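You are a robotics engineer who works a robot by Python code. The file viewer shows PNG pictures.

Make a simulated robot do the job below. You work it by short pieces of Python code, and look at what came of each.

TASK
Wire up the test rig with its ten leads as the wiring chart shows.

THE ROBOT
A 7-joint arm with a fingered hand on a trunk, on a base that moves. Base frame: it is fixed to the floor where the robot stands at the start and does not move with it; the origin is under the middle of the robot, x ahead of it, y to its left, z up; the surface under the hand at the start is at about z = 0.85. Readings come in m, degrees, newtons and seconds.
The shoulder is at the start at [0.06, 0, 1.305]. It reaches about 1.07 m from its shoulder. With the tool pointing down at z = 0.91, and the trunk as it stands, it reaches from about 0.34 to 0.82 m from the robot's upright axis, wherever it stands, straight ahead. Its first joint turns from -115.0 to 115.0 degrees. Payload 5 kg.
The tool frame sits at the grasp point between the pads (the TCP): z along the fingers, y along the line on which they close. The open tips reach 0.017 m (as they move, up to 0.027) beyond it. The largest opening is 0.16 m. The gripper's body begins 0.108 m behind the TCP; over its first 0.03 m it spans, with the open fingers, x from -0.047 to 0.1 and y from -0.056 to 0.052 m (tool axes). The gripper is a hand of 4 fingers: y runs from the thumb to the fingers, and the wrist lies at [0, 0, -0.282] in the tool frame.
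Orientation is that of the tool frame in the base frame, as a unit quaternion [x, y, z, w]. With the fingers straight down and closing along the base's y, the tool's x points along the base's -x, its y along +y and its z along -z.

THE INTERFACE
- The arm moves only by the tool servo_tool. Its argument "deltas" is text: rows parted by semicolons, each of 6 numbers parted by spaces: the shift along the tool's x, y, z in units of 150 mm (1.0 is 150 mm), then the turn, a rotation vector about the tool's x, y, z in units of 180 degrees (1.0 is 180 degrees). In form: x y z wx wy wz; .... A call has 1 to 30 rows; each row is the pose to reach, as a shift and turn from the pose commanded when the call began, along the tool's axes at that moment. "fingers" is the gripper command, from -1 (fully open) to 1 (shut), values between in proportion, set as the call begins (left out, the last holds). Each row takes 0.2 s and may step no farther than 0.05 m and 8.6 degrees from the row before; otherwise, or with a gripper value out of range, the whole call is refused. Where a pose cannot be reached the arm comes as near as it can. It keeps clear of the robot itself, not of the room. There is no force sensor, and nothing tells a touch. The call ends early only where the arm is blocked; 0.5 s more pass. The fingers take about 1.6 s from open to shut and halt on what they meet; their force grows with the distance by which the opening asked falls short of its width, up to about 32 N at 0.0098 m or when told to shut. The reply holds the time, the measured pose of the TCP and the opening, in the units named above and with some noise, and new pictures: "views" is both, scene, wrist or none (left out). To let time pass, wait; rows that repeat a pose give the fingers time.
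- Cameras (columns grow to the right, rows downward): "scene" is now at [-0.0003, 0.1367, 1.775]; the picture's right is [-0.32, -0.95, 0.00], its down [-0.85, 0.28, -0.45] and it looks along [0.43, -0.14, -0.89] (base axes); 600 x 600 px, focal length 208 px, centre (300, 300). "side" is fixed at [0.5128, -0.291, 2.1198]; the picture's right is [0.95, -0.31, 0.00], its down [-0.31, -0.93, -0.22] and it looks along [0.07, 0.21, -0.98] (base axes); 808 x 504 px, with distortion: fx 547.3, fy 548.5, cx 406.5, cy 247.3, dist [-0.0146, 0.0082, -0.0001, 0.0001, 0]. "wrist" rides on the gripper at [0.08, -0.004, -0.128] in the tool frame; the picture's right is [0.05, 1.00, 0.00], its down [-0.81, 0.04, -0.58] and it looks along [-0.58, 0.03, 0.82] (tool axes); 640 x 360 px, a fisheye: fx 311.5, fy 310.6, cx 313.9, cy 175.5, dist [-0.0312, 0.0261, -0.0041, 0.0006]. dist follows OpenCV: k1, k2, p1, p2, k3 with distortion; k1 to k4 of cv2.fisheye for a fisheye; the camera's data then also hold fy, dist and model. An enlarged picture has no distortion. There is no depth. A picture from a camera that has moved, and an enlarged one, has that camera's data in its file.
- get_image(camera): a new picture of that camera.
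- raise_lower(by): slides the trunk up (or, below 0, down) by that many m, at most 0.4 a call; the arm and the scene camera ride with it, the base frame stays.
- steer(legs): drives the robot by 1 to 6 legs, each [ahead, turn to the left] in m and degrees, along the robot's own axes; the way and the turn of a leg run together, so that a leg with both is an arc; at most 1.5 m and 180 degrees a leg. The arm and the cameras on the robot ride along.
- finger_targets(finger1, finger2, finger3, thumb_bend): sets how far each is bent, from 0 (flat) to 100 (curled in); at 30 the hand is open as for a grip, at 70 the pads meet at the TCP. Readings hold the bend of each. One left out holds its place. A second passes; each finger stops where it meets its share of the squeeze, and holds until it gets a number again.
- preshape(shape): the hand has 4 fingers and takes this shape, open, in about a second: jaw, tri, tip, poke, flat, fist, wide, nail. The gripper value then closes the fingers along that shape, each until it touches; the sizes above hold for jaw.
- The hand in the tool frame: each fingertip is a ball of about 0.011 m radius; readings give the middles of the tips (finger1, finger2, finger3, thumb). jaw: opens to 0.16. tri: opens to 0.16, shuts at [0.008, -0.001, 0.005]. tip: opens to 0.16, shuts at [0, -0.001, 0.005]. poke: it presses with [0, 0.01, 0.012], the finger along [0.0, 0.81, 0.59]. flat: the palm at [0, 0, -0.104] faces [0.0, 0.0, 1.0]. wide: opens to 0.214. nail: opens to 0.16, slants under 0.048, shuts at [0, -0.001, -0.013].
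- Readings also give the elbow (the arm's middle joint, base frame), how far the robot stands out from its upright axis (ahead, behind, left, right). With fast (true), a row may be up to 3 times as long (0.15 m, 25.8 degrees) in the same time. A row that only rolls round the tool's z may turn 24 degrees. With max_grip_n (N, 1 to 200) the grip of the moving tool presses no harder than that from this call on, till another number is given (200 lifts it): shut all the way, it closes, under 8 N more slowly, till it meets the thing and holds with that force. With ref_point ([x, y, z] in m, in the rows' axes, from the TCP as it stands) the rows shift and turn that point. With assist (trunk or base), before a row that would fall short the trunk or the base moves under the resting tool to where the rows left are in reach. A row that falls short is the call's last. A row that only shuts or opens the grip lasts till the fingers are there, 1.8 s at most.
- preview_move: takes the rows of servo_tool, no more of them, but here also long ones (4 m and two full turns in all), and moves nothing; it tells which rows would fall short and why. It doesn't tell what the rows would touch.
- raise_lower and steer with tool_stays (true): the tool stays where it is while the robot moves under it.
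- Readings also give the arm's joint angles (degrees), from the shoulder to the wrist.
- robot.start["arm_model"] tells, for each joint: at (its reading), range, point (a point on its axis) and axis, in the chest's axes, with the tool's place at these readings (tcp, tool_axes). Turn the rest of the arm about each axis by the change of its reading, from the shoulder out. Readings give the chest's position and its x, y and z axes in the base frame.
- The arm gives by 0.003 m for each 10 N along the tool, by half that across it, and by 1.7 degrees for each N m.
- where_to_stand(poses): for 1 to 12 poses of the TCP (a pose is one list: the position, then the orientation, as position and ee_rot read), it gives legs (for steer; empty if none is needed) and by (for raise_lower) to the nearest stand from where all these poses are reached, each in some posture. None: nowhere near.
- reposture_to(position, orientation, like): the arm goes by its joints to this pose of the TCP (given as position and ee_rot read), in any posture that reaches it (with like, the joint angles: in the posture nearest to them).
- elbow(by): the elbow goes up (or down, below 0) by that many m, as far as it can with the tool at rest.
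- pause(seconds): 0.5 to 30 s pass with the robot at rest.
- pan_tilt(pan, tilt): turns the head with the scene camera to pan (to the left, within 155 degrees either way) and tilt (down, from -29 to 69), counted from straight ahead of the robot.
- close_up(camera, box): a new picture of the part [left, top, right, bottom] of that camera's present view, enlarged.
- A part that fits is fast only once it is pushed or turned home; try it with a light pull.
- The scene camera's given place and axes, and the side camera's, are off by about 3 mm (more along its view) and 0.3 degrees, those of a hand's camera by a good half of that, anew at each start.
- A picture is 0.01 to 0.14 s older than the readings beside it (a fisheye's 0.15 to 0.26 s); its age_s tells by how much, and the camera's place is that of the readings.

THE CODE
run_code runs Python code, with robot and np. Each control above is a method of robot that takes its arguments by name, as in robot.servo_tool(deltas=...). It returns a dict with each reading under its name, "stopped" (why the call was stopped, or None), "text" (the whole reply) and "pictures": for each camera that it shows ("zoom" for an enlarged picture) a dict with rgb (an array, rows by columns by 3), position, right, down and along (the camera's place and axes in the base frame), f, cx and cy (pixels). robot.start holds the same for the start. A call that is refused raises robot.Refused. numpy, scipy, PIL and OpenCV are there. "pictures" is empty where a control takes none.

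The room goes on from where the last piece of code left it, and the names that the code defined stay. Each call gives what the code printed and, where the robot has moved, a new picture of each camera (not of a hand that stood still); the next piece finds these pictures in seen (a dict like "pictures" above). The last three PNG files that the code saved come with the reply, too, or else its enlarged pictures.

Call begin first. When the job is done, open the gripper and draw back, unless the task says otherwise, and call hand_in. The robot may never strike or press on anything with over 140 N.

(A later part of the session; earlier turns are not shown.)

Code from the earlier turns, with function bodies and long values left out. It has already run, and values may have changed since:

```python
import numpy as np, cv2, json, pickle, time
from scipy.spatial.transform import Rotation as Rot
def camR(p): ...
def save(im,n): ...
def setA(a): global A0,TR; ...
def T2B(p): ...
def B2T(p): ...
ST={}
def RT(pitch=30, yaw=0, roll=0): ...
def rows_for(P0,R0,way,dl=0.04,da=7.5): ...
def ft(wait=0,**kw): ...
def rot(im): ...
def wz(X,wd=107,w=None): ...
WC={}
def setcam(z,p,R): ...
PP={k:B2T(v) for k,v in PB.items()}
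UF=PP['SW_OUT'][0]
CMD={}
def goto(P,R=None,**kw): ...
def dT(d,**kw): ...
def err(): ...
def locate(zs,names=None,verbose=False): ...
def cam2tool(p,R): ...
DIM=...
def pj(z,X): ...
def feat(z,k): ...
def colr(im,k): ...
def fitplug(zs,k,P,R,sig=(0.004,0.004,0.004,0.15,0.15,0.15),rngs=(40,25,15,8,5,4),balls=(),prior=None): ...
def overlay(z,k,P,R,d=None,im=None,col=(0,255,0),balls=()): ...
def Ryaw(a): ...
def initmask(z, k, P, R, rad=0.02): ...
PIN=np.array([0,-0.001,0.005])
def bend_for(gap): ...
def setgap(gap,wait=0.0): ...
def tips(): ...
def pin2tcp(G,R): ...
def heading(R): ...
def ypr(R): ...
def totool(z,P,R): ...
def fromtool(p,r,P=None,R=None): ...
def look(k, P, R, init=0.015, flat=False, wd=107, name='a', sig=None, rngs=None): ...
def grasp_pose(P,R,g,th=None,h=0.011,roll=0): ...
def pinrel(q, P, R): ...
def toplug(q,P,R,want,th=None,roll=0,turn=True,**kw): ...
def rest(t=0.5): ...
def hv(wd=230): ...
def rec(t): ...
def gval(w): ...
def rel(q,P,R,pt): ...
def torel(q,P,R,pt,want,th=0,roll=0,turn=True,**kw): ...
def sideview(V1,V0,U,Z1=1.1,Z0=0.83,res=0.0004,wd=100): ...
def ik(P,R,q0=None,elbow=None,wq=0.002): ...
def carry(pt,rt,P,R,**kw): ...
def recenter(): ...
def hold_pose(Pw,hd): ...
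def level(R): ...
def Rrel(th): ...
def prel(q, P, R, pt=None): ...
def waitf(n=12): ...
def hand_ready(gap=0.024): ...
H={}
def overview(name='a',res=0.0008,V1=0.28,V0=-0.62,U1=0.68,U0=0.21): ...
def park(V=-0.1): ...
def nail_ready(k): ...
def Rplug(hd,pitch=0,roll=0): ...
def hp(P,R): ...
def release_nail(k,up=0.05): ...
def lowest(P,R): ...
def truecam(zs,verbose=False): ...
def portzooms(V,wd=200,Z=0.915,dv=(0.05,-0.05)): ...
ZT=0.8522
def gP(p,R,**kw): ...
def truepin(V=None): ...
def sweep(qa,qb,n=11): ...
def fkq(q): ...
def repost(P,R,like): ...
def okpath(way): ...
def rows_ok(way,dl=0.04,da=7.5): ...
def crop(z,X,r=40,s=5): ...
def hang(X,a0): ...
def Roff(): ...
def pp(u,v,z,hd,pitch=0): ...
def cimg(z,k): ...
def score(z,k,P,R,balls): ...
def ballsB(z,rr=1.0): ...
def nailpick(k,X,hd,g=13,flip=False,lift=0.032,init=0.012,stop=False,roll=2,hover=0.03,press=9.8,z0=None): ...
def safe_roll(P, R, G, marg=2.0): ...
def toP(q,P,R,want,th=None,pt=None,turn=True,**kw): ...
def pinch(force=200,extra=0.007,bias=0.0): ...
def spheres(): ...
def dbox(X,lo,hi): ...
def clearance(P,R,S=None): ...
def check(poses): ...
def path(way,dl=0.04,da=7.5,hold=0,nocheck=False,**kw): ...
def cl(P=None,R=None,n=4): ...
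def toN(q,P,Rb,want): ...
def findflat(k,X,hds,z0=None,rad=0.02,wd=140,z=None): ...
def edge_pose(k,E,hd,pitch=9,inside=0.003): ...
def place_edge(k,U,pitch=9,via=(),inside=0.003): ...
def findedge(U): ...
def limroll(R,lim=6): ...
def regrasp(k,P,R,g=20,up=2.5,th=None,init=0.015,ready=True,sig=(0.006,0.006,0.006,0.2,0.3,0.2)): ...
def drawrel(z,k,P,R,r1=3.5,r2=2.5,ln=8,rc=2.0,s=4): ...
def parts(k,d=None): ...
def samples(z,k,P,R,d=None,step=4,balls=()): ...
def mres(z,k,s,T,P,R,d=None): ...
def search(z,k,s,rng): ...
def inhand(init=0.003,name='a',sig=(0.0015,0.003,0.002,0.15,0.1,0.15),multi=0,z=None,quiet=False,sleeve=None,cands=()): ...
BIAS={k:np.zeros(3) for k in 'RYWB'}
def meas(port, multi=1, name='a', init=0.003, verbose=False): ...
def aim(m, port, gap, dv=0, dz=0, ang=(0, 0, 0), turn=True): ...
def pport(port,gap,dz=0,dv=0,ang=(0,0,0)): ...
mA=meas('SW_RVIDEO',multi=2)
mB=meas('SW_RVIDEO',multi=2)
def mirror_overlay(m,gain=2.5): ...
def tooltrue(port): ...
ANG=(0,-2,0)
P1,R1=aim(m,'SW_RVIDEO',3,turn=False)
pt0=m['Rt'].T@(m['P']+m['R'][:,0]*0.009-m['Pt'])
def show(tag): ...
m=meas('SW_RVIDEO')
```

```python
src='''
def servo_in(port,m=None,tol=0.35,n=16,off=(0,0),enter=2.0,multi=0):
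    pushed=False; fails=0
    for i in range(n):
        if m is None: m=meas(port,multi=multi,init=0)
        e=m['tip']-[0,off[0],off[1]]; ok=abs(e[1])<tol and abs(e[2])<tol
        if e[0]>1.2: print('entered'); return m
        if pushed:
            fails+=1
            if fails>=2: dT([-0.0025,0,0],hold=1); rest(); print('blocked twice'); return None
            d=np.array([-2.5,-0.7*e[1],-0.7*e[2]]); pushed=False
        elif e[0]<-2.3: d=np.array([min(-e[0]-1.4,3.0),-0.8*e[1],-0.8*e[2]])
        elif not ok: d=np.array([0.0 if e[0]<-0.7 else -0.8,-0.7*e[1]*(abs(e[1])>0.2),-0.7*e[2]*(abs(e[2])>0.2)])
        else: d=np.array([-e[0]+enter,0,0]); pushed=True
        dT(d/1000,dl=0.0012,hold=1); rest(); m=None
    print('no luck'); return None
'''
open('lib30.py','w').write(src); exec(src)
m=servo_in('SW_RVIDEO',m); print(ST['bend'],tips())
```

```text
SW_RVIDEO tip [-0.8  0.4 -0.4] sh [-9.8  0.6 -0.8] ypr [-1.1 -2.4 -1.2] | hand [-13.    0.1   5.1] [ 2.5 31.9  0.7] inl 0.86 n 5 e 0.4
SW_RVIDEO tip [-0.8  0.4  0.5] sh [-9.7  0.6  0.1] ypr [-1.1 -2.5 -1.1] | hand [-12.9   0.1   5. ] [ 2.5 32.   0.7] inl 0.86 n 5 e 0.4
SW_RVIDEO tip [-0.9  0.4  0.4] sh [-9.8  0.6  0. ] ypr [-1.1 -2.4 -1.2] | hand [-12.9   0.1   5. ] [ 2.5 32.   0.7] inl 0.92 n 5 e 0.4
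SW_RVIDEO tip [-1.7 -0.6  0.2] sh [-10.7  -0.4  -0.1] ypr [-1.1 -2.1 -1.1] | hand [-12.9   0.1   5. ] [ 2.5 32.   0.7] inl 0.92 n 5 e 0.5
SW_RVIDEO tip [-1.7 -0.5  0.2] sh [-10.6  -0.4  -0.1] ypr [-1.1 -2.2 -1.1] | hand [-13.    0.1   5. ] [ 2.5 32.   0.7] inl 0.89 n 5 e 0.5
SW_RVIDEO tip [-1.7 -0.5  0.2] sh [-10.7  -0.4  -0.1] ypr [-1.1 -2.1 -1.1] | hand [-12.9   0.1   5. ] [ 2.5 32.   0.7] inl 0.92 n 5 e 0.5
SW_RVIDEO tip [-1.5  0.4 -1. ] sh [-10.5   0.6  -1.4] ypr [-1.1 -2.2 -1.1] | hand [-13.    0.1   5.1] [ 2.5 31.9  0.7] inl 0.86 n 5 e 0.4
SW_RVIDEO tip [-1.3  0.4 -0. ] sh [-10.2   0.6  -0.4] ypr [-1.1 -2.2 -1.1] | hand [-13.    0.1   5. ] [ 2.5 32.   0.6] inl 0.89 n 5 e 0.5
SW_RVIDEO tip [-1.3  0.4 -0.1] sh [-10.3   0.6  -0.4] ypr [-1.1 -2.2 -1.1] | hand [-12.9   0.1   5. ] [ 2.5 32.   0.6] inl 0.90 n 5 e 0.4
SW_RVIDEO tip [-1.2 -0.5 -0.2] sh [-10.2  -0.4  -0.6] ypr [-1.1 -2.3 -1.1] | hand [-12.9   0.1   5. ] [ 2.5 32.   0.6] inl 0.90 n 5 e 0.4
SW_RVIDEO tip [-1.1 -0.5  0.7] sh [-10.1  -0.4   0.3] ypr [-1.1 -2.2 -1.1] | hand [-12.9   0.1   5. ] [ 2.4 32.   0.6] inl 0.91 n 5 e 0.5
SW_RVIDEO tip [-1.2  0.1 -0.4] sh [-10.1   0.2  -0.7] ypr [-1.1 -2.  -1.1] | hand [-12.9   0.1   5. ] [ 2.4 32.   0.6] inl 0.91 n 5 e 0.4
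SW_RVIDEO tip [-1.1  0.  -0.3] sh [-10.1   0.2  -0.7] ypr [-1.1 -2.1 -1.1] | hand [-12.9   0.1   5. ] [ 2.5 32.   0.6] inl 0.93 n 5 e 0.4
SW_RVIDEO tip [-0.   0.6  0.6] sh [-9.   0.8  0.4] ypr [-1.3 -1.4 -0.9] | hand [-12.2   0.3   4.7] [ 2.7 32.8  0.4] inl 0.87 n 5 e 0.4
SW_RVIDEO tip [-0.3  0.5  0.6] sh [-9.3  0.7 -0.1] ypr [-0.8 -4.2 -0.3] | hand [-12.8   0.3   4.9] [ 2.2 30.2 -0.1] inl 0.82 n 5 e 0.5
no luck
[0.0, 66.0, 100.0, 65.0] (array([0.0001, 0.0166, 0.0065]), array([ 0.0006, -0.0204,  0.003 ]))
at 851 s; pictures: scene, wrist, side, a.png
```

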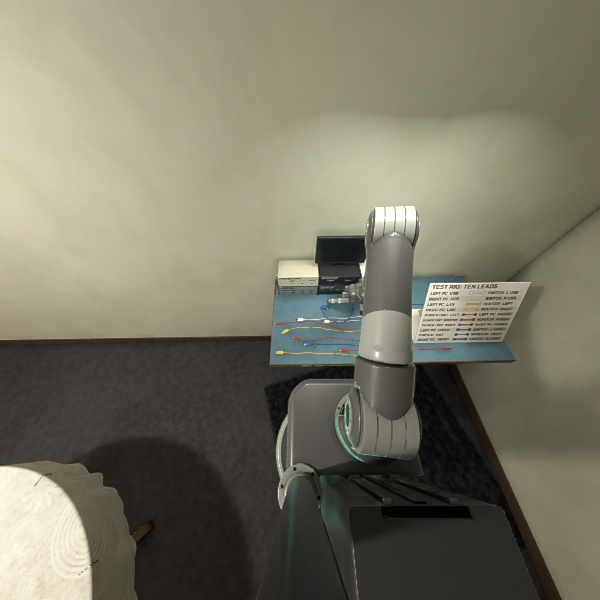

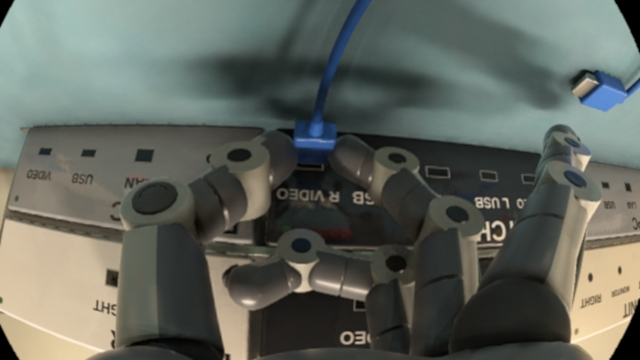

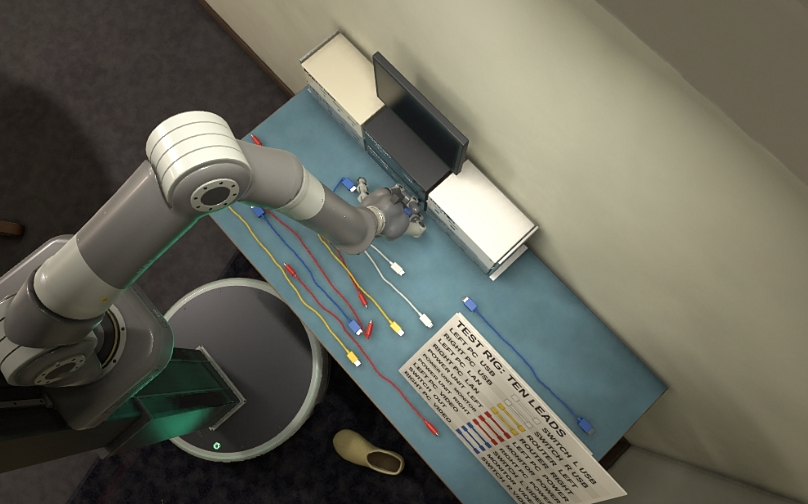

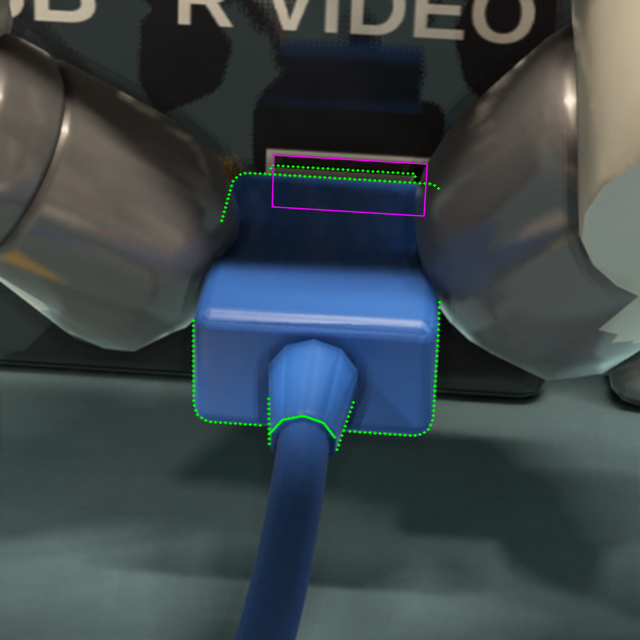

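```python
src='''
RS=np.random.RandomState(1)
def tiptool(): return H['pt']+H['rt'][:,0]*DIM[H['k']]['l']/1000+H['rt']@BIAS[H['k']]/1000
def servo_in(port,m=None,tol=0.33,n=18,off=(0,0),enter=2.2,tries=2,gap=0.8):
    O=[]; pushed=False; fails=0; Rb=CMD['R'].copy(); off=np.array([0,off[0],off[1]])
    for i in range(n):
        if m is None: m=meas(port,multi=0,init=0)
        e=m['tip']-off; tt=tiptool()
        if e[0]>0.9: print('entered'); return m
        if pushed:
            fails+=1; pushed=False; dT([-0.0045,0,0],hold=1); rest(); m=None
            if fails>=tries: print('blocked'); return None
            continue
        if e[0]<-0.15: O.append(B2T(m['Pt']+m['Rt']@tt-CMD['P']-CMD['R']@tt))
        t=tol+0.012*max(0,i-5)
        if abs(e[1])<t and abs(e[2])<t and e[0]>-1.25:
            dT([(-e[0]+enter)/1000,0,0],dl=0.01,hold=1); pushed=True; print('push')
        else:
            if not O: dT([-0.002,0,0],hold=1); rest(); m=None; continue
            g=gap if (e[0]>-3.5 or len(O)>1) else 2.3
            Rn=TR@Rot.from_rotvec(RS.uniform(-1,1,3)*np.radians(0.3)).as_matrix()@TR.T@Rb
            w=PP[port]+(off-[g,0,0])/1000-np.mean(O[-6:],0)
            goto(T2B(w)-Rn@tt,Rn,dl=0.004,hold=1)
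        rest(); m=None
    print('no luck'); return None
'''
open('lib30.py','w').write(src); exec(src)
dT([-0.002,0,0],hold=1); rest()
m=servo_in('SW_RVIDEO'); print(ST['bend'],tips())
```

```text
SW_RVIDEO tip [-3.4 -0.4 -0.5] sh [-12.4  -0.2  -0.8] ypr [-0.8 -2.1 -0.3] | hand [-12.7   0.3   4.9] [ 2.2 32.1 -0.1] inl 0.90 n 5 e 0.5
SW_RVIDEO tip [-1.4 -0.8  0.4] sh [-10.4  -0.6   0.1] ypr [-1.4 -2.1 -0.3] | hand [-12.5   0.3   4.8] [ 2.2 32.1 -0.2] inl 0.93 n 5 e 0.4
SW_RVIDEO tip [-1.3 -0.1 -1. ] sh [-10.3   0.1  -1.3] ypr [-1.3 -2.2 -0.3] | hand [-12.6   0.3   4.8] [ 2.2 32.1 -0.1] inl 0.93 n 5 e 0.5
SW_RVIDEO tip [-1.1 -0.3  0.1] sh [-10.1  -0.1  -0.2] ypr [-1.3 -2.  -0.7] | hand [-12.6   0.3   4.8] [ 2.2 32.1 -0.3] inl 0.90 n 5 e 0.4
SW_RVIDEO tip [-1.1  0.7  0.7] sh [-10.    0.9   0.3] ypr [-0.9 -2.3 -0.2] | hand [-12.4   0.3   4.7] [ 2.3 31.8 -0.2] inl 0.91 n 5 e 0.4
SW_RVIDEO tip [-0.9 -0.2  0.7] sh [-9.9 -0.   0.2] ypr [-1.2 -3.1 -0.6] | hand [-12.5   0.3   4.8] [ 2.1 31.  -0.4] inl 0.91 n 5 e 0.4
SW_RVIDEO tip [-0.7  0.3  0.6] sh [-9.7  0.5 -0.3] ypr [-0.8 -5.7  0. ] | hand [-12.6   0.3   4.7] [ 2.2 28.6 -0.4] inl 0.89 n 5 e 0.5
SW_RVIDEO tip [-0.5  0.1  0.6] sh [-9.5  0.2 -0.3] ypr [-0.6 -5.7 -0.3] | hand [-12.7   0.3   4.8] [ 2.  28.5 -0.5] inl 0.83 n 5 e 0.4
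SW_RVIDEO tip [-0.8  0.4  0.7] sh [-9.8  0.5 -0.5] ypr [-0.6 -7.3  0.3] | hand [-12.5   0.4   4.7] [ 2.  26.9 -0.6] inl 0.86 n 5 e 0.4
SW_RVIDEO tip [-0.7  1.   0.6] sh [-9.6  1.1 -0.8] ypr [-0.8 -8.7  0.5] | hand [-12.7   0.4   4.7] [ 1.9 25.4 -0.8] inl 0.86 n 5 e 0.5
SW_RVIDEO tip [-1.6 -0.1 -2.4] sh [-10.6   0.   -3.1] ypr [-0.6 -4.3  0.1] | hand [-12.7   0.4   5. ] [ 2.1 30.2 -0.9] inl 0.80 n 5 e 0.5
SW_RVIDEO tip [-1.5 -0.1  0.6] sh [-10.4  -0.   -0.1] ypr [-0.6 -4.3  0.1] | hand [-12.7   0.4   4.9] [ 2.2 30.2 -1. ] inl 0.82 n 5 e 0.5
SW_RVIDEO tip [-0.8  0.   0.6] sh [-9.7  0.1 -0. ] ypr [-0.9 -4.2  0.6] | hand [-12.6   0.4   4.9] [ 2.1 29.8 -1.1] inl 0.91 n 5 e 0.4
SW_RVIDEO tip [-0.8 -0.   0.7] sh [-9.8  0.1  0. ] ypr [-0.9 -4.2  0.5] | hand [-12.6   0.4   4.9] [ 2.1 29.8 -1.1] inl 0.87 n 5 e 0.4
SW_RVIDEO tip [-0.8 -0.   0.7] sh [-9.8  0.1 -0. ] ypr [-0.9 -4.2  0.6] | hand [-12.6   0.4   4.9] [ 2.1 29.8 -1.1] inl 0.90 n 5 e 0.5
SW_RVIDEO tip [-0.3 -0.1  0.6] sh [-9.3  0.1 -0.3] ypr [-0.8 -5.9  0.7] | hand [-12.5   0.4   4.8] [ 2.  28.1 -1.1] inl 0.81 n 5 e 0.5
SW_RVIDEO tip [-0.2 -0.   0.6] sh [-9.1  0.1 -0.7] ypr [-0.8 -8.4  0.6] | hand [-12.7   0.4   4.9] [ 2.  25.7 -1. ] inl 0.82 n 5 e 0.4
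SW_RVIDEO tip [-1.4 -0.1 -2.8] sh [-10.4   0.1  -3.5] ypr [-1.  -4.2  0.8] | hand [-12.7   0.4   5. ] [ 2.2 29.7 -1.3] inl 0.85 n 5 e 0.5
no luck
[0.0, 67.0, 100.0, 65.0] (array([-0.0002,  0.0165,  0.0059]), array([ 0.0006, -0.0204,  0.003 ]))
at 872 s; pictures: scene, wrist, side, a.png
```

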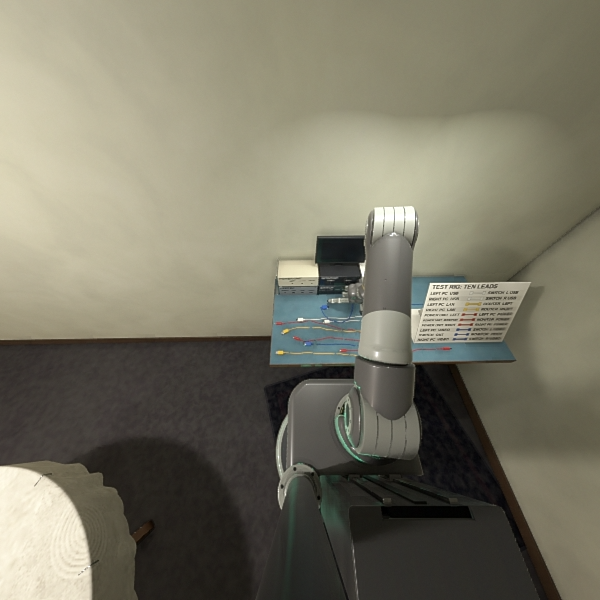

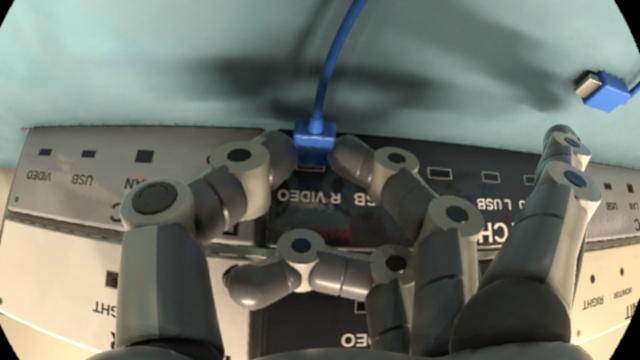

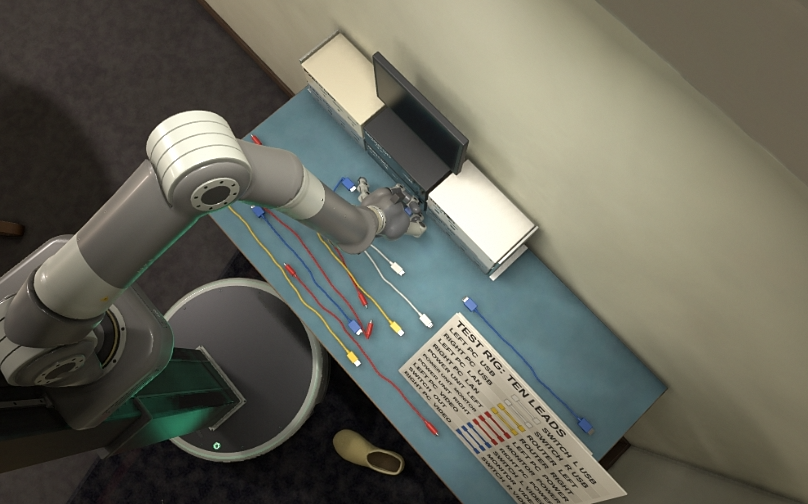

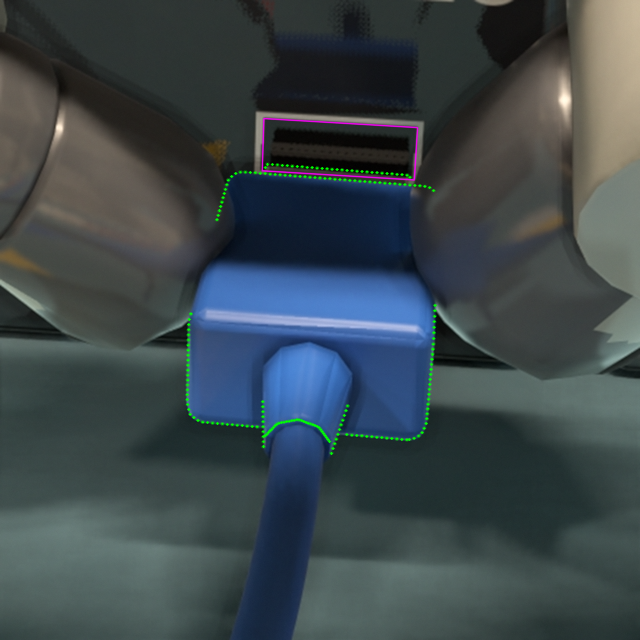

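```python
src=open('lib30.py').read().replace("gap=0.8","gap=1.8").replace("if e[0]<-0.15: O","if e[0]<-1.0: O").replace("and e[0]>-1.25","and e[0]>-2.4").replace("else 2.3","else 3.0").replace("            if not O: dT","            if e[0]>=-1.0: dT")
open('lib30.py','w').write(src); exec(src)
dT([-0.001,0,0.002],hold=1); rest()
m=servo_in('SW_RVIDEO',tries=1,n=14); print(ST['bend'],tips())
```

```text
SW_RVIDEO tip [-1.7 -0.   0.8] sh [-10.7   0.1  -0. ] ypr [-0.9 -5.3  2.4] | hand [-12.6   0.6   5.2] [ 2.1 28.6 -2.9] inl 0.90 n 5 e 0.4
SW_RVIDEO tip [-1.8 -0.4  0.6] sh [-10.7  -0.2  -0.2] ypr [-1.4 -5.3  2.4] | hand [-12.5   0.6   5.1] [ 2.1 28.6 -2.9] inl 0.90 n 5 e 0.4
SW_RVIDEO tip [-1.5 -0.3  0.6] sh [-10.5  -0.   -0.3] ypr [-1.4 -6.1  2.4] | hand [-12.6   0.6   5.1] [ 2.1 28.6 -2.9] inl 0.90 n 5 e 0.5
SW_RVIDEO tip [-1.4  0.1  0.5] sh [-10.3   0.2  -0.4] ypr [-0.8 -5.8  2.5] | hand [-12.6   0.6   5.1] [ 2.  28.6 -2.9] inl 0.84 n 5 e 0.5
SW_RVIDEO tip [-1.4  0.   0.5] sh [-10.4   0.2  -0.4] ypr [-0.8 -5.8  2.5] | hand [-12.6   0.6   5.1] [ 2.1 28.6 -2.9] inl 0.84 n 5 e 0.5
SW_RVIDEO tip [-1.7  0.4 -0.2] sh [-10.7   0.6  -1.1] ypr [-1.4 -5.3  2.4] | hand [-12.6   0.6   5.1] [ 2.1 28.6 -2.8] inl 0.91 n 5 e 0.5
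SW_RVIDEO tip [-1.7  0.8 -0.5] sh [-10.6   0.9  -1.4] ypr [-0.8 -5.5  2.5] | hand [-12.6   0.6   5.1] [ 2.  28.6 -2.9] inl 0.90 n 5 e 0.5
SW_RVIDEO tip [-1.6  0.7 -0.5] sh [-10.5   0.8  -1.4] ypr [-0.8 -5.6  2.4] | hand [-12.6   0.6   5.2] [ 2.  28.6 -2.9] inl 0.87 n 5 e 0.4
SW_RVIDEO tip [-1.5 -0.3  0.4] sh [-10.5  -0.2  -0.4] ypr [-0.9 -5.4  2.5] | hand [-12.5   0.6   5.1] [ 2.1 28.7 -3. ] inl 0.92 n 5 e 0.5
SW_RVIDEO tip [-2.1  0.3 -0. ] sh [-11.    0.4  -0.9] ypr [-0.9 -5.5  2.5] | hand [-12.6   0.6   5.1] [ 2.1 28.6 -2.9] inl 0.87 n 5 e 0.5
push
SW_RVIDEO tip [0.5 0.2 0.7] sh [-8.4  0.3 -0.4] ypr [-0.7 -6.9  2.7] | hand [-12.1   0.6   4.8] [ 1.9 27.2 -3.2] inl 0.80 n 5 e 0.4
blocked
[0.0, 67.0, 100.0, 65.0] (array([-0.0002,  0.0165,  0.0059]), array([ 0.0006, -0.0204,  0.003 ]))
at 884 s; pictures: scene, wrist, side, a.png
```

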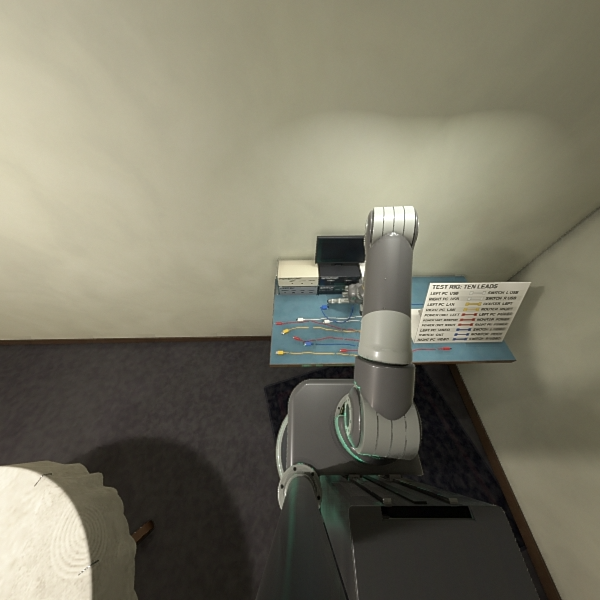

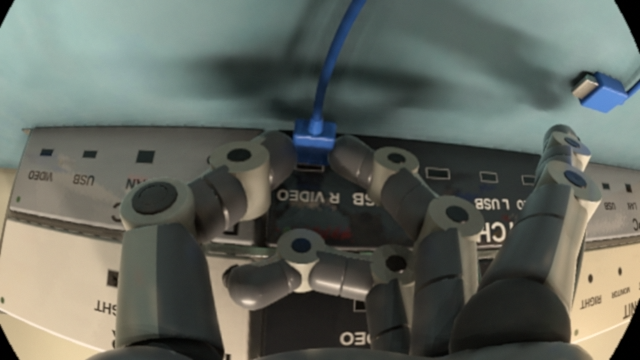

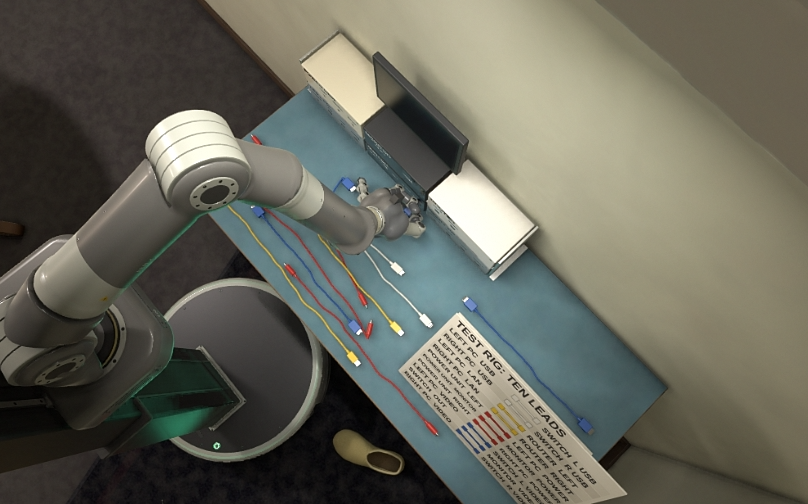

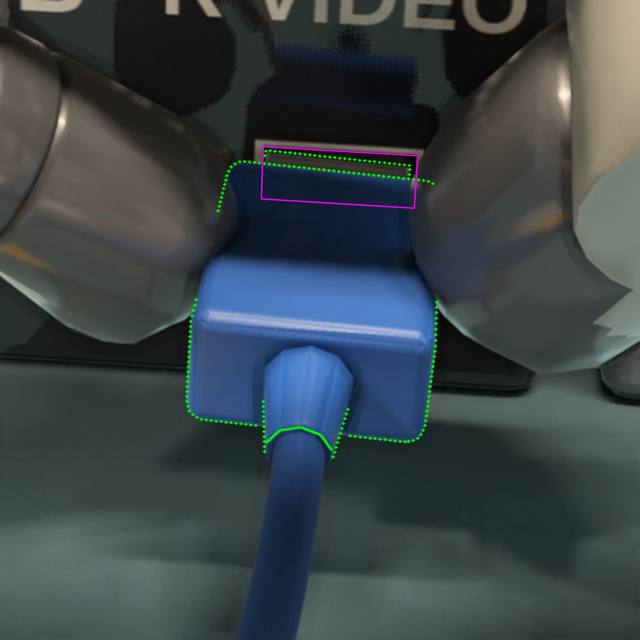

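```python
pt='SW_RVIDEO'
m=meas(pt,init=0,multi=0)
goto(*aim(m,pt,2.2,dv=0.2,dz=1.0,ang=(0,-4.5,0)),dl=0.003,hold=1); rest(); m=meas(pt,init=0,multi=0)
for i in range(4):
    if abs(m['tip'][1]-0.2)<0.35 and abs(m['tip'][2]-1.05)<0.4: break
    goto(*aim(m,pt,2.0,dv=0.2,dz=1.0,turn=False),hold=1); rest(); m=meas(pt,init=0,multi=0)
dT([(0.2-m['tip'][0])/1000,0,0],hold=1); rest(); m=meas(pt,init=0,multi=0); print('up')
for i in range(4):
    dT([0,0,0.0009],hold=1); rest(); m=meas(pt,init=0,multi=0)
```

```text
SW_RVIDEO tip [-2.3  0.3  0.2] sh [-11.2   0.4  -0.7] ypr [-0.7 -6.   2.9] | hand [-12.6   0.7   5.2] [ 2.  28.3 -3.3] inl 0.88 n 5 e 0.4
SW_RVIDEO tip [-2.7 -0.3  0.3] sh [-11.6  -0.2  -0.3] ypr [-0.5 -4.2  0.5] | hand [-12.6   0.7   5.2] [ 2.  28.3 -3.4] inl 0.86 n 5 e 0.4
SW_RVIDEO tip [-1.6 -0.3  1.2] sh [-10.6  -0.2   0.5] ypr [-0.6 -4.3  0.4] | hand [-12.6   0.7   5.2] [ 2.  28.3 -3.4] inl 0.87 n 5 e 0.5
SW_RVIDEO tip [-1.4  0.3  1. ] sh [-10.4   0.4   0.3] ypr [-0.5 -4.2  0.5] | hand [-12.6   0.7   5.2] [ 2.  28.3 -3.4] inl 0.87 n 5 e 0.4
SW_RVIDEO tip [-1.1 -0.7  3.6] sh [-10.1  -0.6   2.7] ypr [-0.5 -5.9  0.1] | hand [-11.8   1.7   3.9] [ 2.  26.7 -3. ] inl 0.23 n 5 e 0.4
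up
SW_RVIDEO tip [-1.  -0.1  2.5] sh [-10.   -0.1   2.4] ypr [ 0.5 -0.8  0.2] | hand [-12.    1.5   4.1] [ 0.8 31.8 -3.3] inl 0.25 n 6 e 0.4
SW_RVIDEO tip [-1.5  1.2  2.7] sh [-10.5   0.7   2.6] ypr [ 3.1 -0.9  1.4] | hand [-11.6   1.2   3.8] [-1.9 31.8 -4.5] inl 0.25 n 6 e 0.4
SW_RVIDEO tip [-3.1  1.   3.5] sh [-12.1   0.6   3.4] ypr [ 2.2 -0.3  1.1] | hand [-9.9  1.   4.8] [-1.  32.3 -4.2] inl 0.25 n 6 e 0.5
SW_RVIDEO tip [-3.5  1.1  3.7] sh [-12.5   0.8   3.7] ypr [ 2.  -0.2  1. ] | hand [-9.5  0.9  4.5] [-0.8 32.4 -4.1] inl 0.26 n 6 e 0.4
at 893 s; pictures: scene, wrist, side, a.png
```

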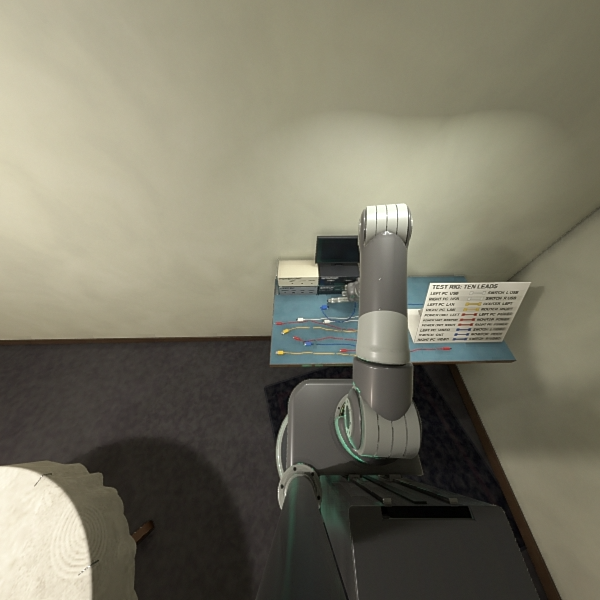

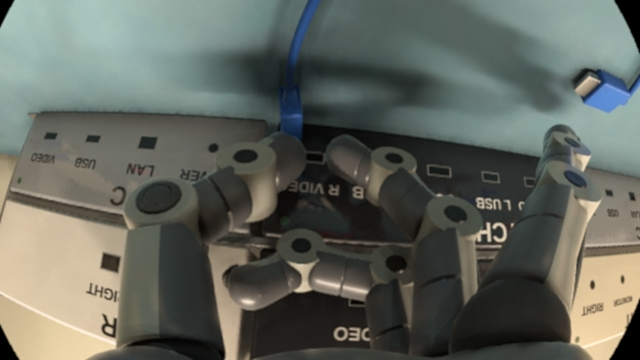

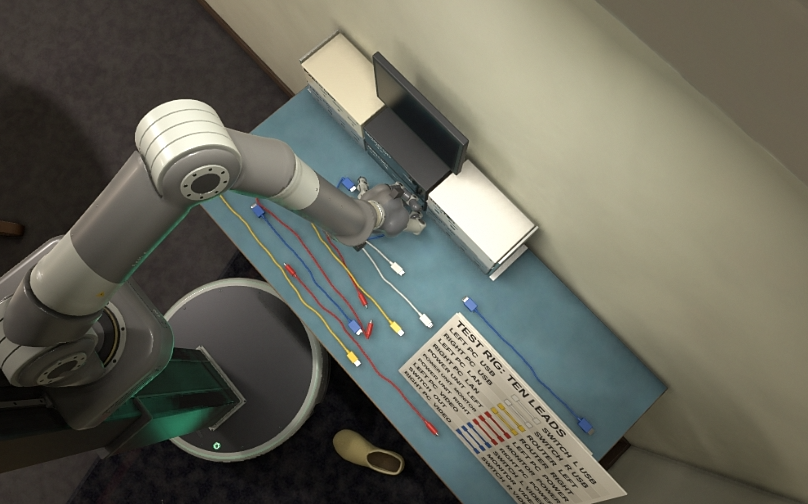

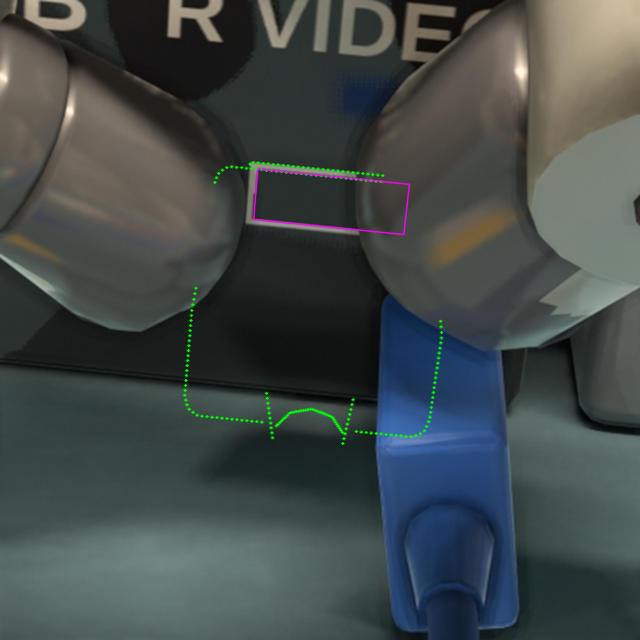

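```python
print(ST['bend'],tips())
dT([-0.02,0,0.02],dl=0.01); setgap(0.024); waitf(); recenter()
P=T2B([0.615,-0.222,ZT+0.010]); R=Rplug(0,0,90)
P,R,q=look('B',P,R,init=0.012,sig=(0.006,0.006,0.003,0.05,0.1,0.2),wd=140)
print(R.T@[0,0,1],ST['fingertips'])
```

```text
[0.0, 67.0, 100.0, 66.0] (array([-0.0003,  0.0158,  0.0057]), array([-0.0003, -0.0174,  0.0019]))
plug B T [ 0.6214 -0.2217  0.8642] ypr [ 2.7 -1.5 84.5] inl 0.69 n 168 sd [0.7  0.36 0.03 0.25 0.2  0.76]
[0.0268 0.995  0.0967] [[0.0303, 0.1265, -0.0168], [0.0002, 0.0222, 0.0063], [-0.0297, -0.0241, -0.0526], [-0.0005, -0.0248, 0.0044]]
at 895 s; pictures: scene, wrist, side, a.png
```

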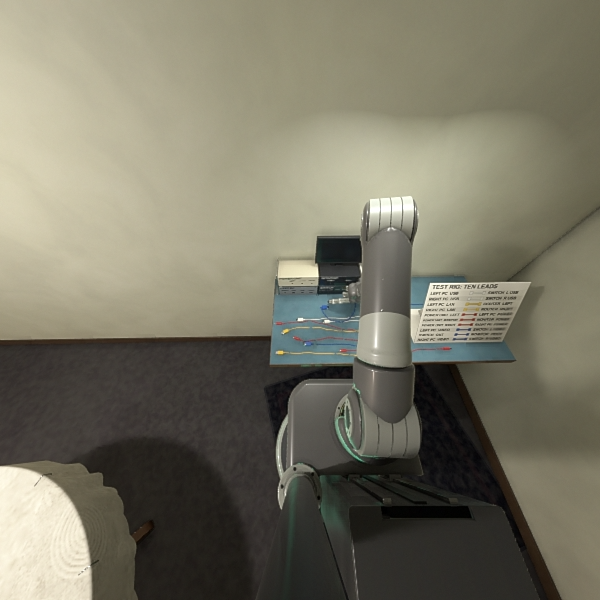

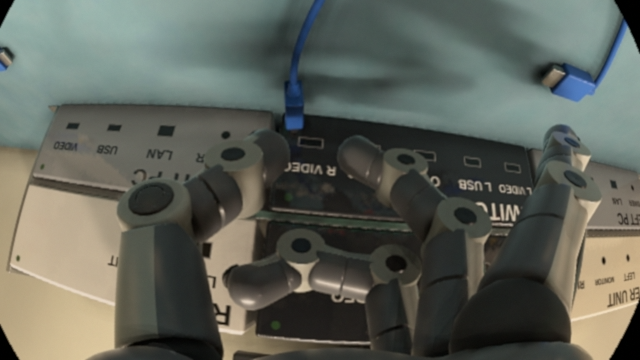

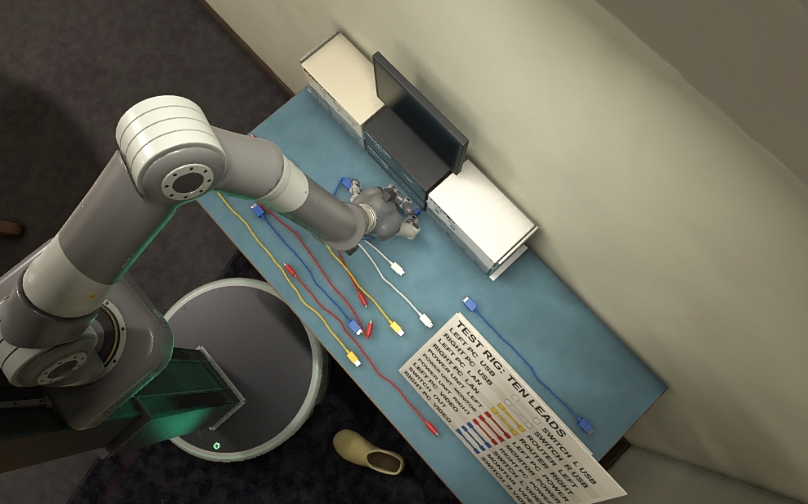

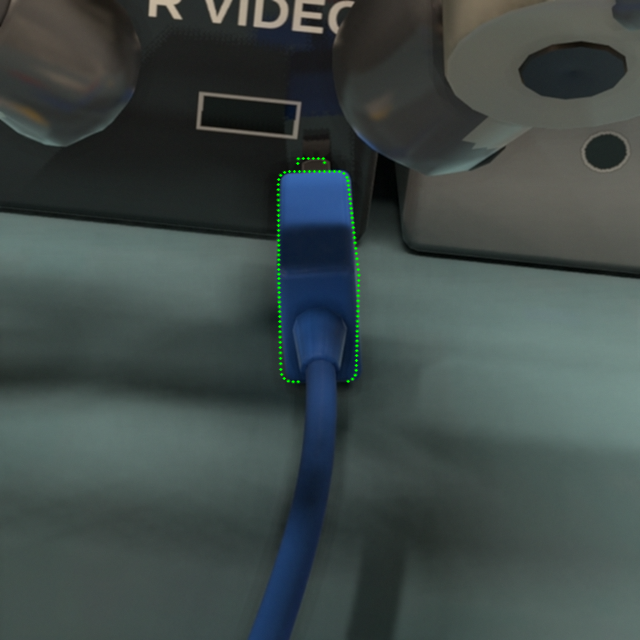

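```python
setgap(0.020); waitf()
torel(q,P,R,PIN,[-20,0,18],th=33,dl=0.01); rest()
P,R,q=look('B',P,R,init=0.004,sig=(0.004,0.004,0.002,0.05,0.05,0.1)); print(rel(q,P,R,PIN))
torel(q,P,R,PIN,[-19,0,5.5],th=33,turn=False,dl=0.006); rest()
P,R,q=look('B',P,R,init=0.004,sig=(0.004,0.004,0.002,0.05,0.05,0.1)); print(rel(q,P,R,PIN),cl()); im0=q['im']
H['k']='B'; H['pt'],H['rt']=totool(q['z'],P,R)
def tdist(n=4):
    o=[]
    for i in range(n): rest(); a,b=tips(); o.append(np.r_[np.linalg.norm(a-b),a,b]*1000)
    return np.mean(o,0).round(1)
for b in (67,68,69,69.5,70):
    ft(0.5,finger2=b,thumb_bend=b); print(b,ST['bend'],tdist(2))
q=inhand(init=0.004,multi=1); save(np.hstack([im0,q['im']]),'a')
```

```text
plug B T [ 0.6169 -0.2229  0.8646] ypr [ 0.2  1.1 80. ] inl 0.93 n 226 sd [0.26 0.12 0.02 0.1  0.08 0.27]
[-16.9418   0.4006  17.1429]
plug B T [ 0.6167 -0.2242  0.8648] ypr [ 0.3  1.2 80.3] inl 0.93 n 211 sd [0.3  0.1  0.03 0.1  0.1  0.25]
[-19.3793  -0.5544   4.811 ] [(3.6, 'f2', 'table'), (4.6, 'th', 'table'), (6.2, 'f1', 'table'), (17.6, 'f3', 'rig')]
67 [0.0, 67.0, 100.0, 67.0] [ 34.9  -0.8  15.8   6.6   0.  -19.    3.6]
68 [0.0, 68.0, 100.0, 67.0] [ 31.1   0.   13.9   7.2   0.5 -17.1   4.3]
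69 [0.0, 69.0, 100.0, 68.0] [ 28.1  -1.1  13.6   6.8   0.1 -14.4   4.7]
69.5 [0.0, 68.0, 100.0, 69.0] [ 29.3   0.2  13.    7.5  -0.2 -16.    3.5]
70 [0.0, 66.0, 100.0, 70.0] [ 28.1   0.1  15.6   8.1   0.3 -12.3   5.2]
   in hand [-22.    6.2   3.6] [ 23.8   8.7 -75.8] inl 0.73 sc 111 sd [0.2 0.1 0.1 0.2 0.1 0.1] T [ 0.6197 -0.2242  0.8641] [-2.8 -0.9 76.7]
at 913 s; pictures: scene, wrist, side, a.png
```

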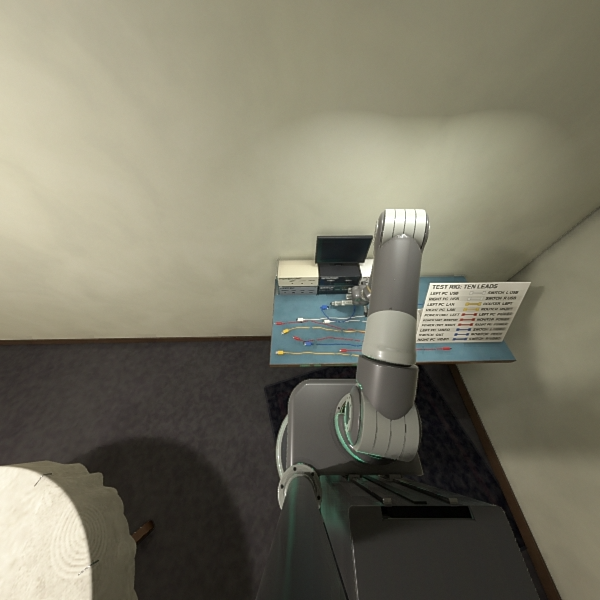

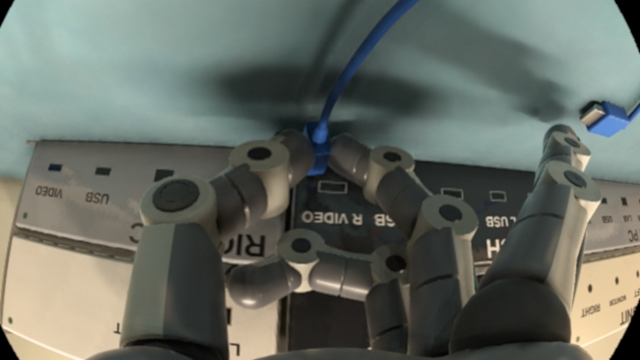

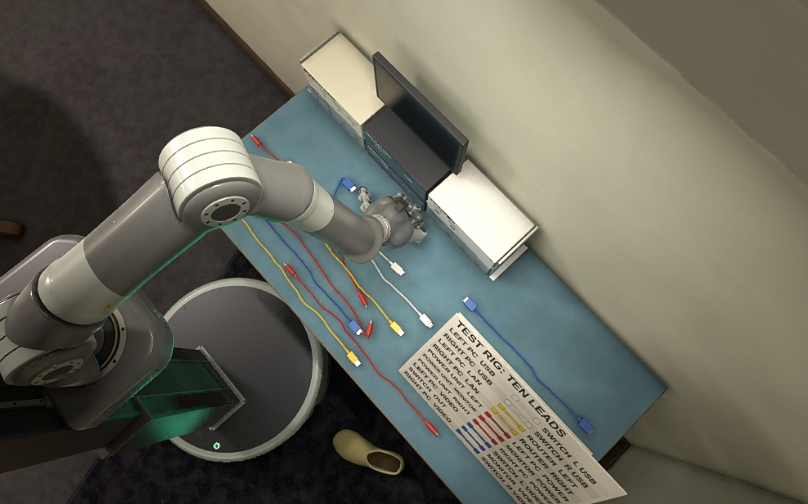

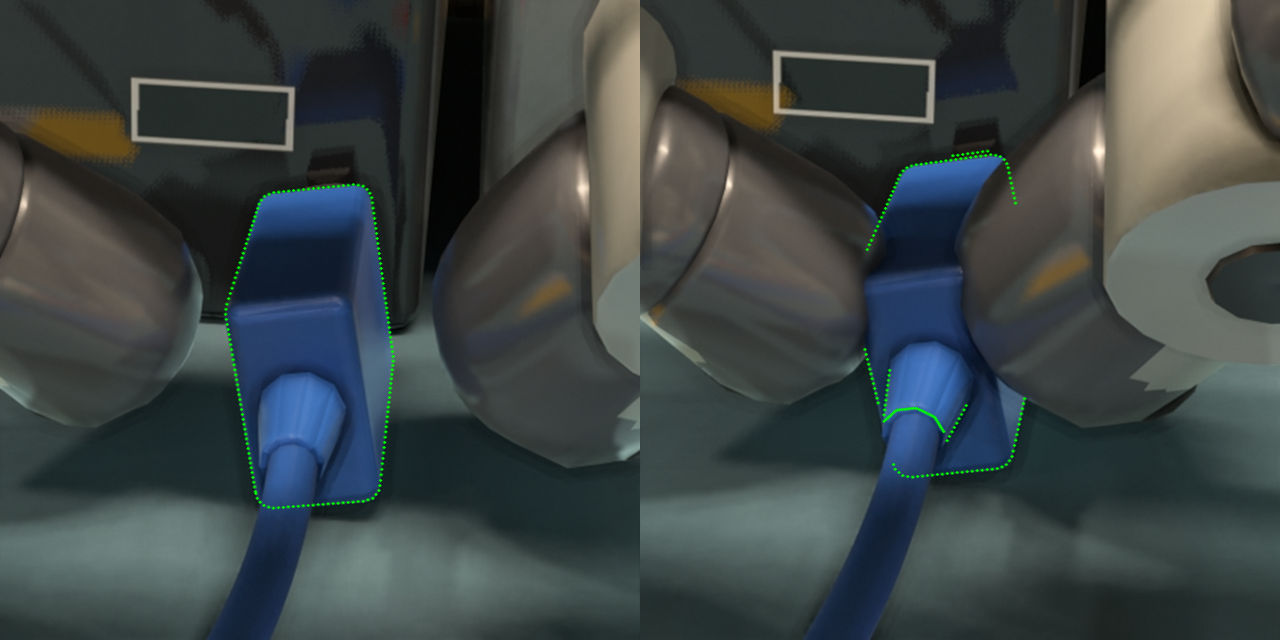

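```python
dT([-0.002,0,0.003],hold=1); rest()
def probe(tag):
    m=meas_q('SW_RVIDEO'); a,b=tips()
    print(tag,'defl',(B2T(m['Pt']-CMD['P'])*1000).round(1),'tip',m['tip'].round(1),'ypr',m['ypr'].round(1),'rel',m['rel'][:3].round(1),'d %.1f'%(np.linalg.norm(a-b)*1000),'inl %.2f'%m['q']['inl']); return m
import io,contextlib
def meas_q(port,**kw):
    with contextlib.redirect_stdout(io.StringIO()): return meas(port,**{**dict(multi=1,init=0.003),**kw})
m=probe(0); im0=m['im']
for i in range(7):
    dT([0.0013,0,0],hold=1); rest(); m=probe(i+1)
    if m['rel'][0]>-16: break
save(np.hstack([im0,m['im']]),'a')
dT([-0.008,0,0],hold=1,dl=0.003); rest(); m2=probe('back')
```

```text
0 defl [-0.1 -0.7 -0.2] tip [ -1.6 -13.7 -10. ] ypr [-3.4 -1.2 77.2] rel [-22.4   6.6   3.9] d 28.1 inl 0.72
1 defl [-0.   0.2 -0.4] tip [ -0.7 -12.8 -10.2] ypr [-3.3 -0.8 77.5] rel [-22.    6.4   3.7] d 28.1 inl 0.75
2 defl [-0.5  0.2 -0.5] tip [  0.7 -12.8 -10.3] ypr [-3.4 -1.4 77.2] rel [-22.5   6.7   4. ] d 29.5 inl 0.71
3 defl [-1.5  0.1 -0.6] tip [  0.6 -12.8 -10.3] ypr [-3.4 -1.4 77.2] rel [-22.1   6.5   4. ] d 29.4 inl 0.75
4 defl [-2.6  0.5 -0.3] tip [  0.6 -12.8 -10.3] ypr [-4.5 -0.8 76.5] rel [-22.    6.4   4.2] d 29.4 inl 0.77
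5 defl [-3.7  0.2 -0.1] tip [  0.7 -12.8 -10.3] ypr [-4.2 -0.5 76.3] rel [-21.9   6.4   4.4] d 28.6 inl 0.80
6 defl [-4.7 -0.3 -0.1] tip [  0.8 -12.8 -10.4] ypr [-3.7 -0.1 76.3] rel [-21.7   6.3   4.6] d 28.6 inl 0.80
7 defl [-5.7 -0.5 -0.4] tip [  0.9 -12.8 -10.3] ypr [-3.7 -0.5 76.3] rel [-21.4   6.    4.7] d 28.6 inl 0.78
back defl [1.4 0.6 0.3] tip [  0.5 -11.8  -9. ] ypr [-3.5 -1.5 76.5] rel [-21.9   6.    4.6] d 28.6 inl 0.75
at 923 s; pictures: scene, wrist, side, a.png
```

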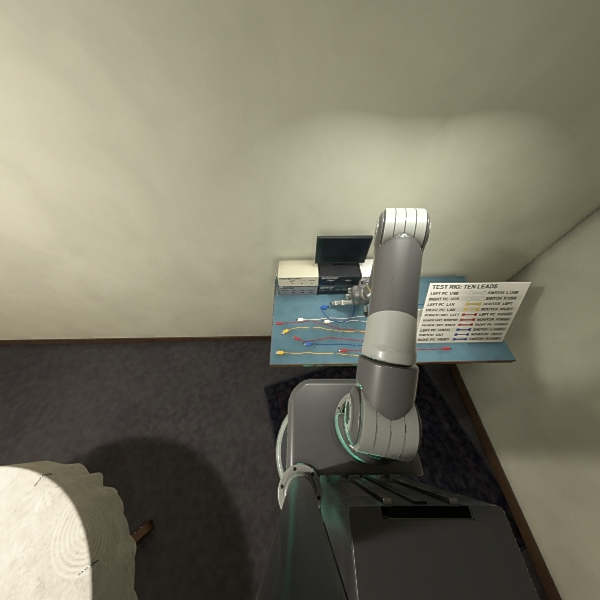

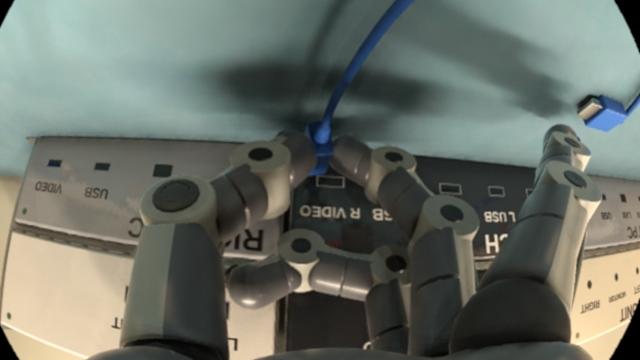

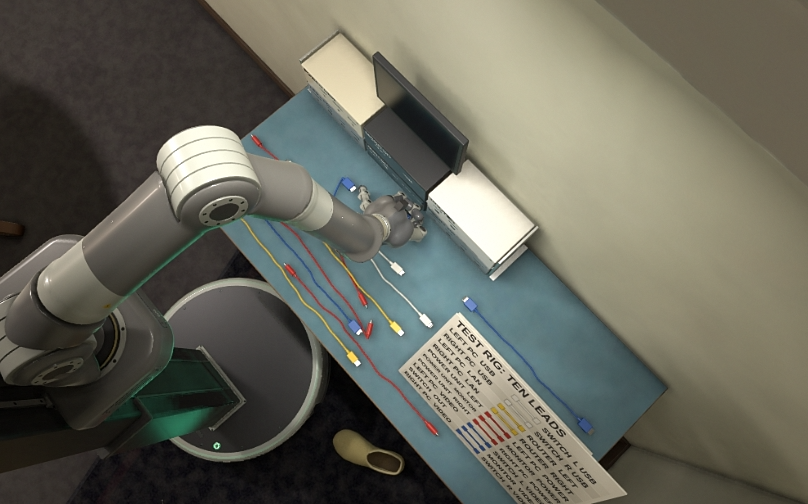

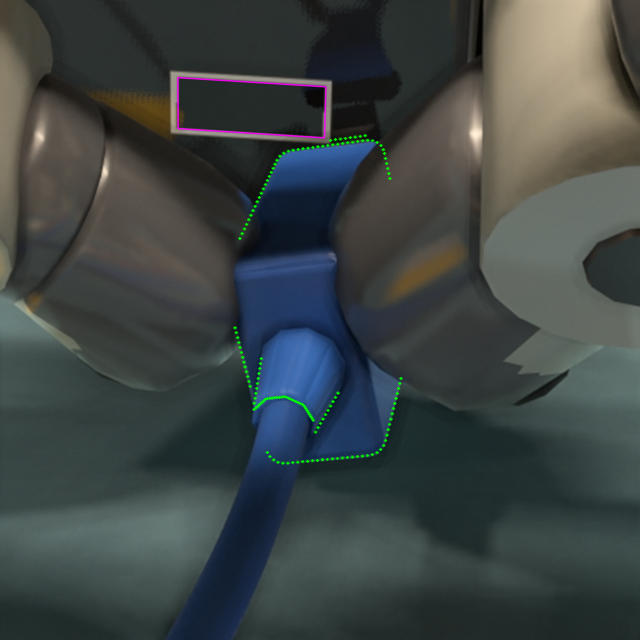

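```python
def gP2(u,v,z,hd,th=33,roll=0):
    R=RT(th,hd,roll); return T2B([u,v,z])-R@PIN,R
dT([-0.01,0,0.012],dl=0.006); recenter()
way=[gP2(0.56,-0.24,0.905,0),gP2(0.555,-0.33,0.90,-15),gP2(0.555,-0.405,0.885,-18),gP2(0.555,-0.405,0.872,-18)]
print(okpath(way),check(rows_for(CMD['P'],CMD['R'],way)),cl(*way[-1]))
path(way,dl=0.015,da=4); rest(); q=inhand(init=0.004,multi=0)
ps=overview('b')
```

```text
True [] [(6.4, 'f2', 'table'), (8.3, 'th', 'table'), (10.6, 'f1', 'table'), (45.6, 'palm', 'chart')]
   in hand [-21.3   5.6   4.3] [ 29.3   3.6 -75.9] inl 0.88 sc 128 sd [0.2 0.1 0.1 0.2 0.1 0.1] T [ 0.5758 -0.4113  0.8669] [-24.6  -0.9  77.7]
at 928 s; pictures: scene, wrist, side, a.png, b.png
```

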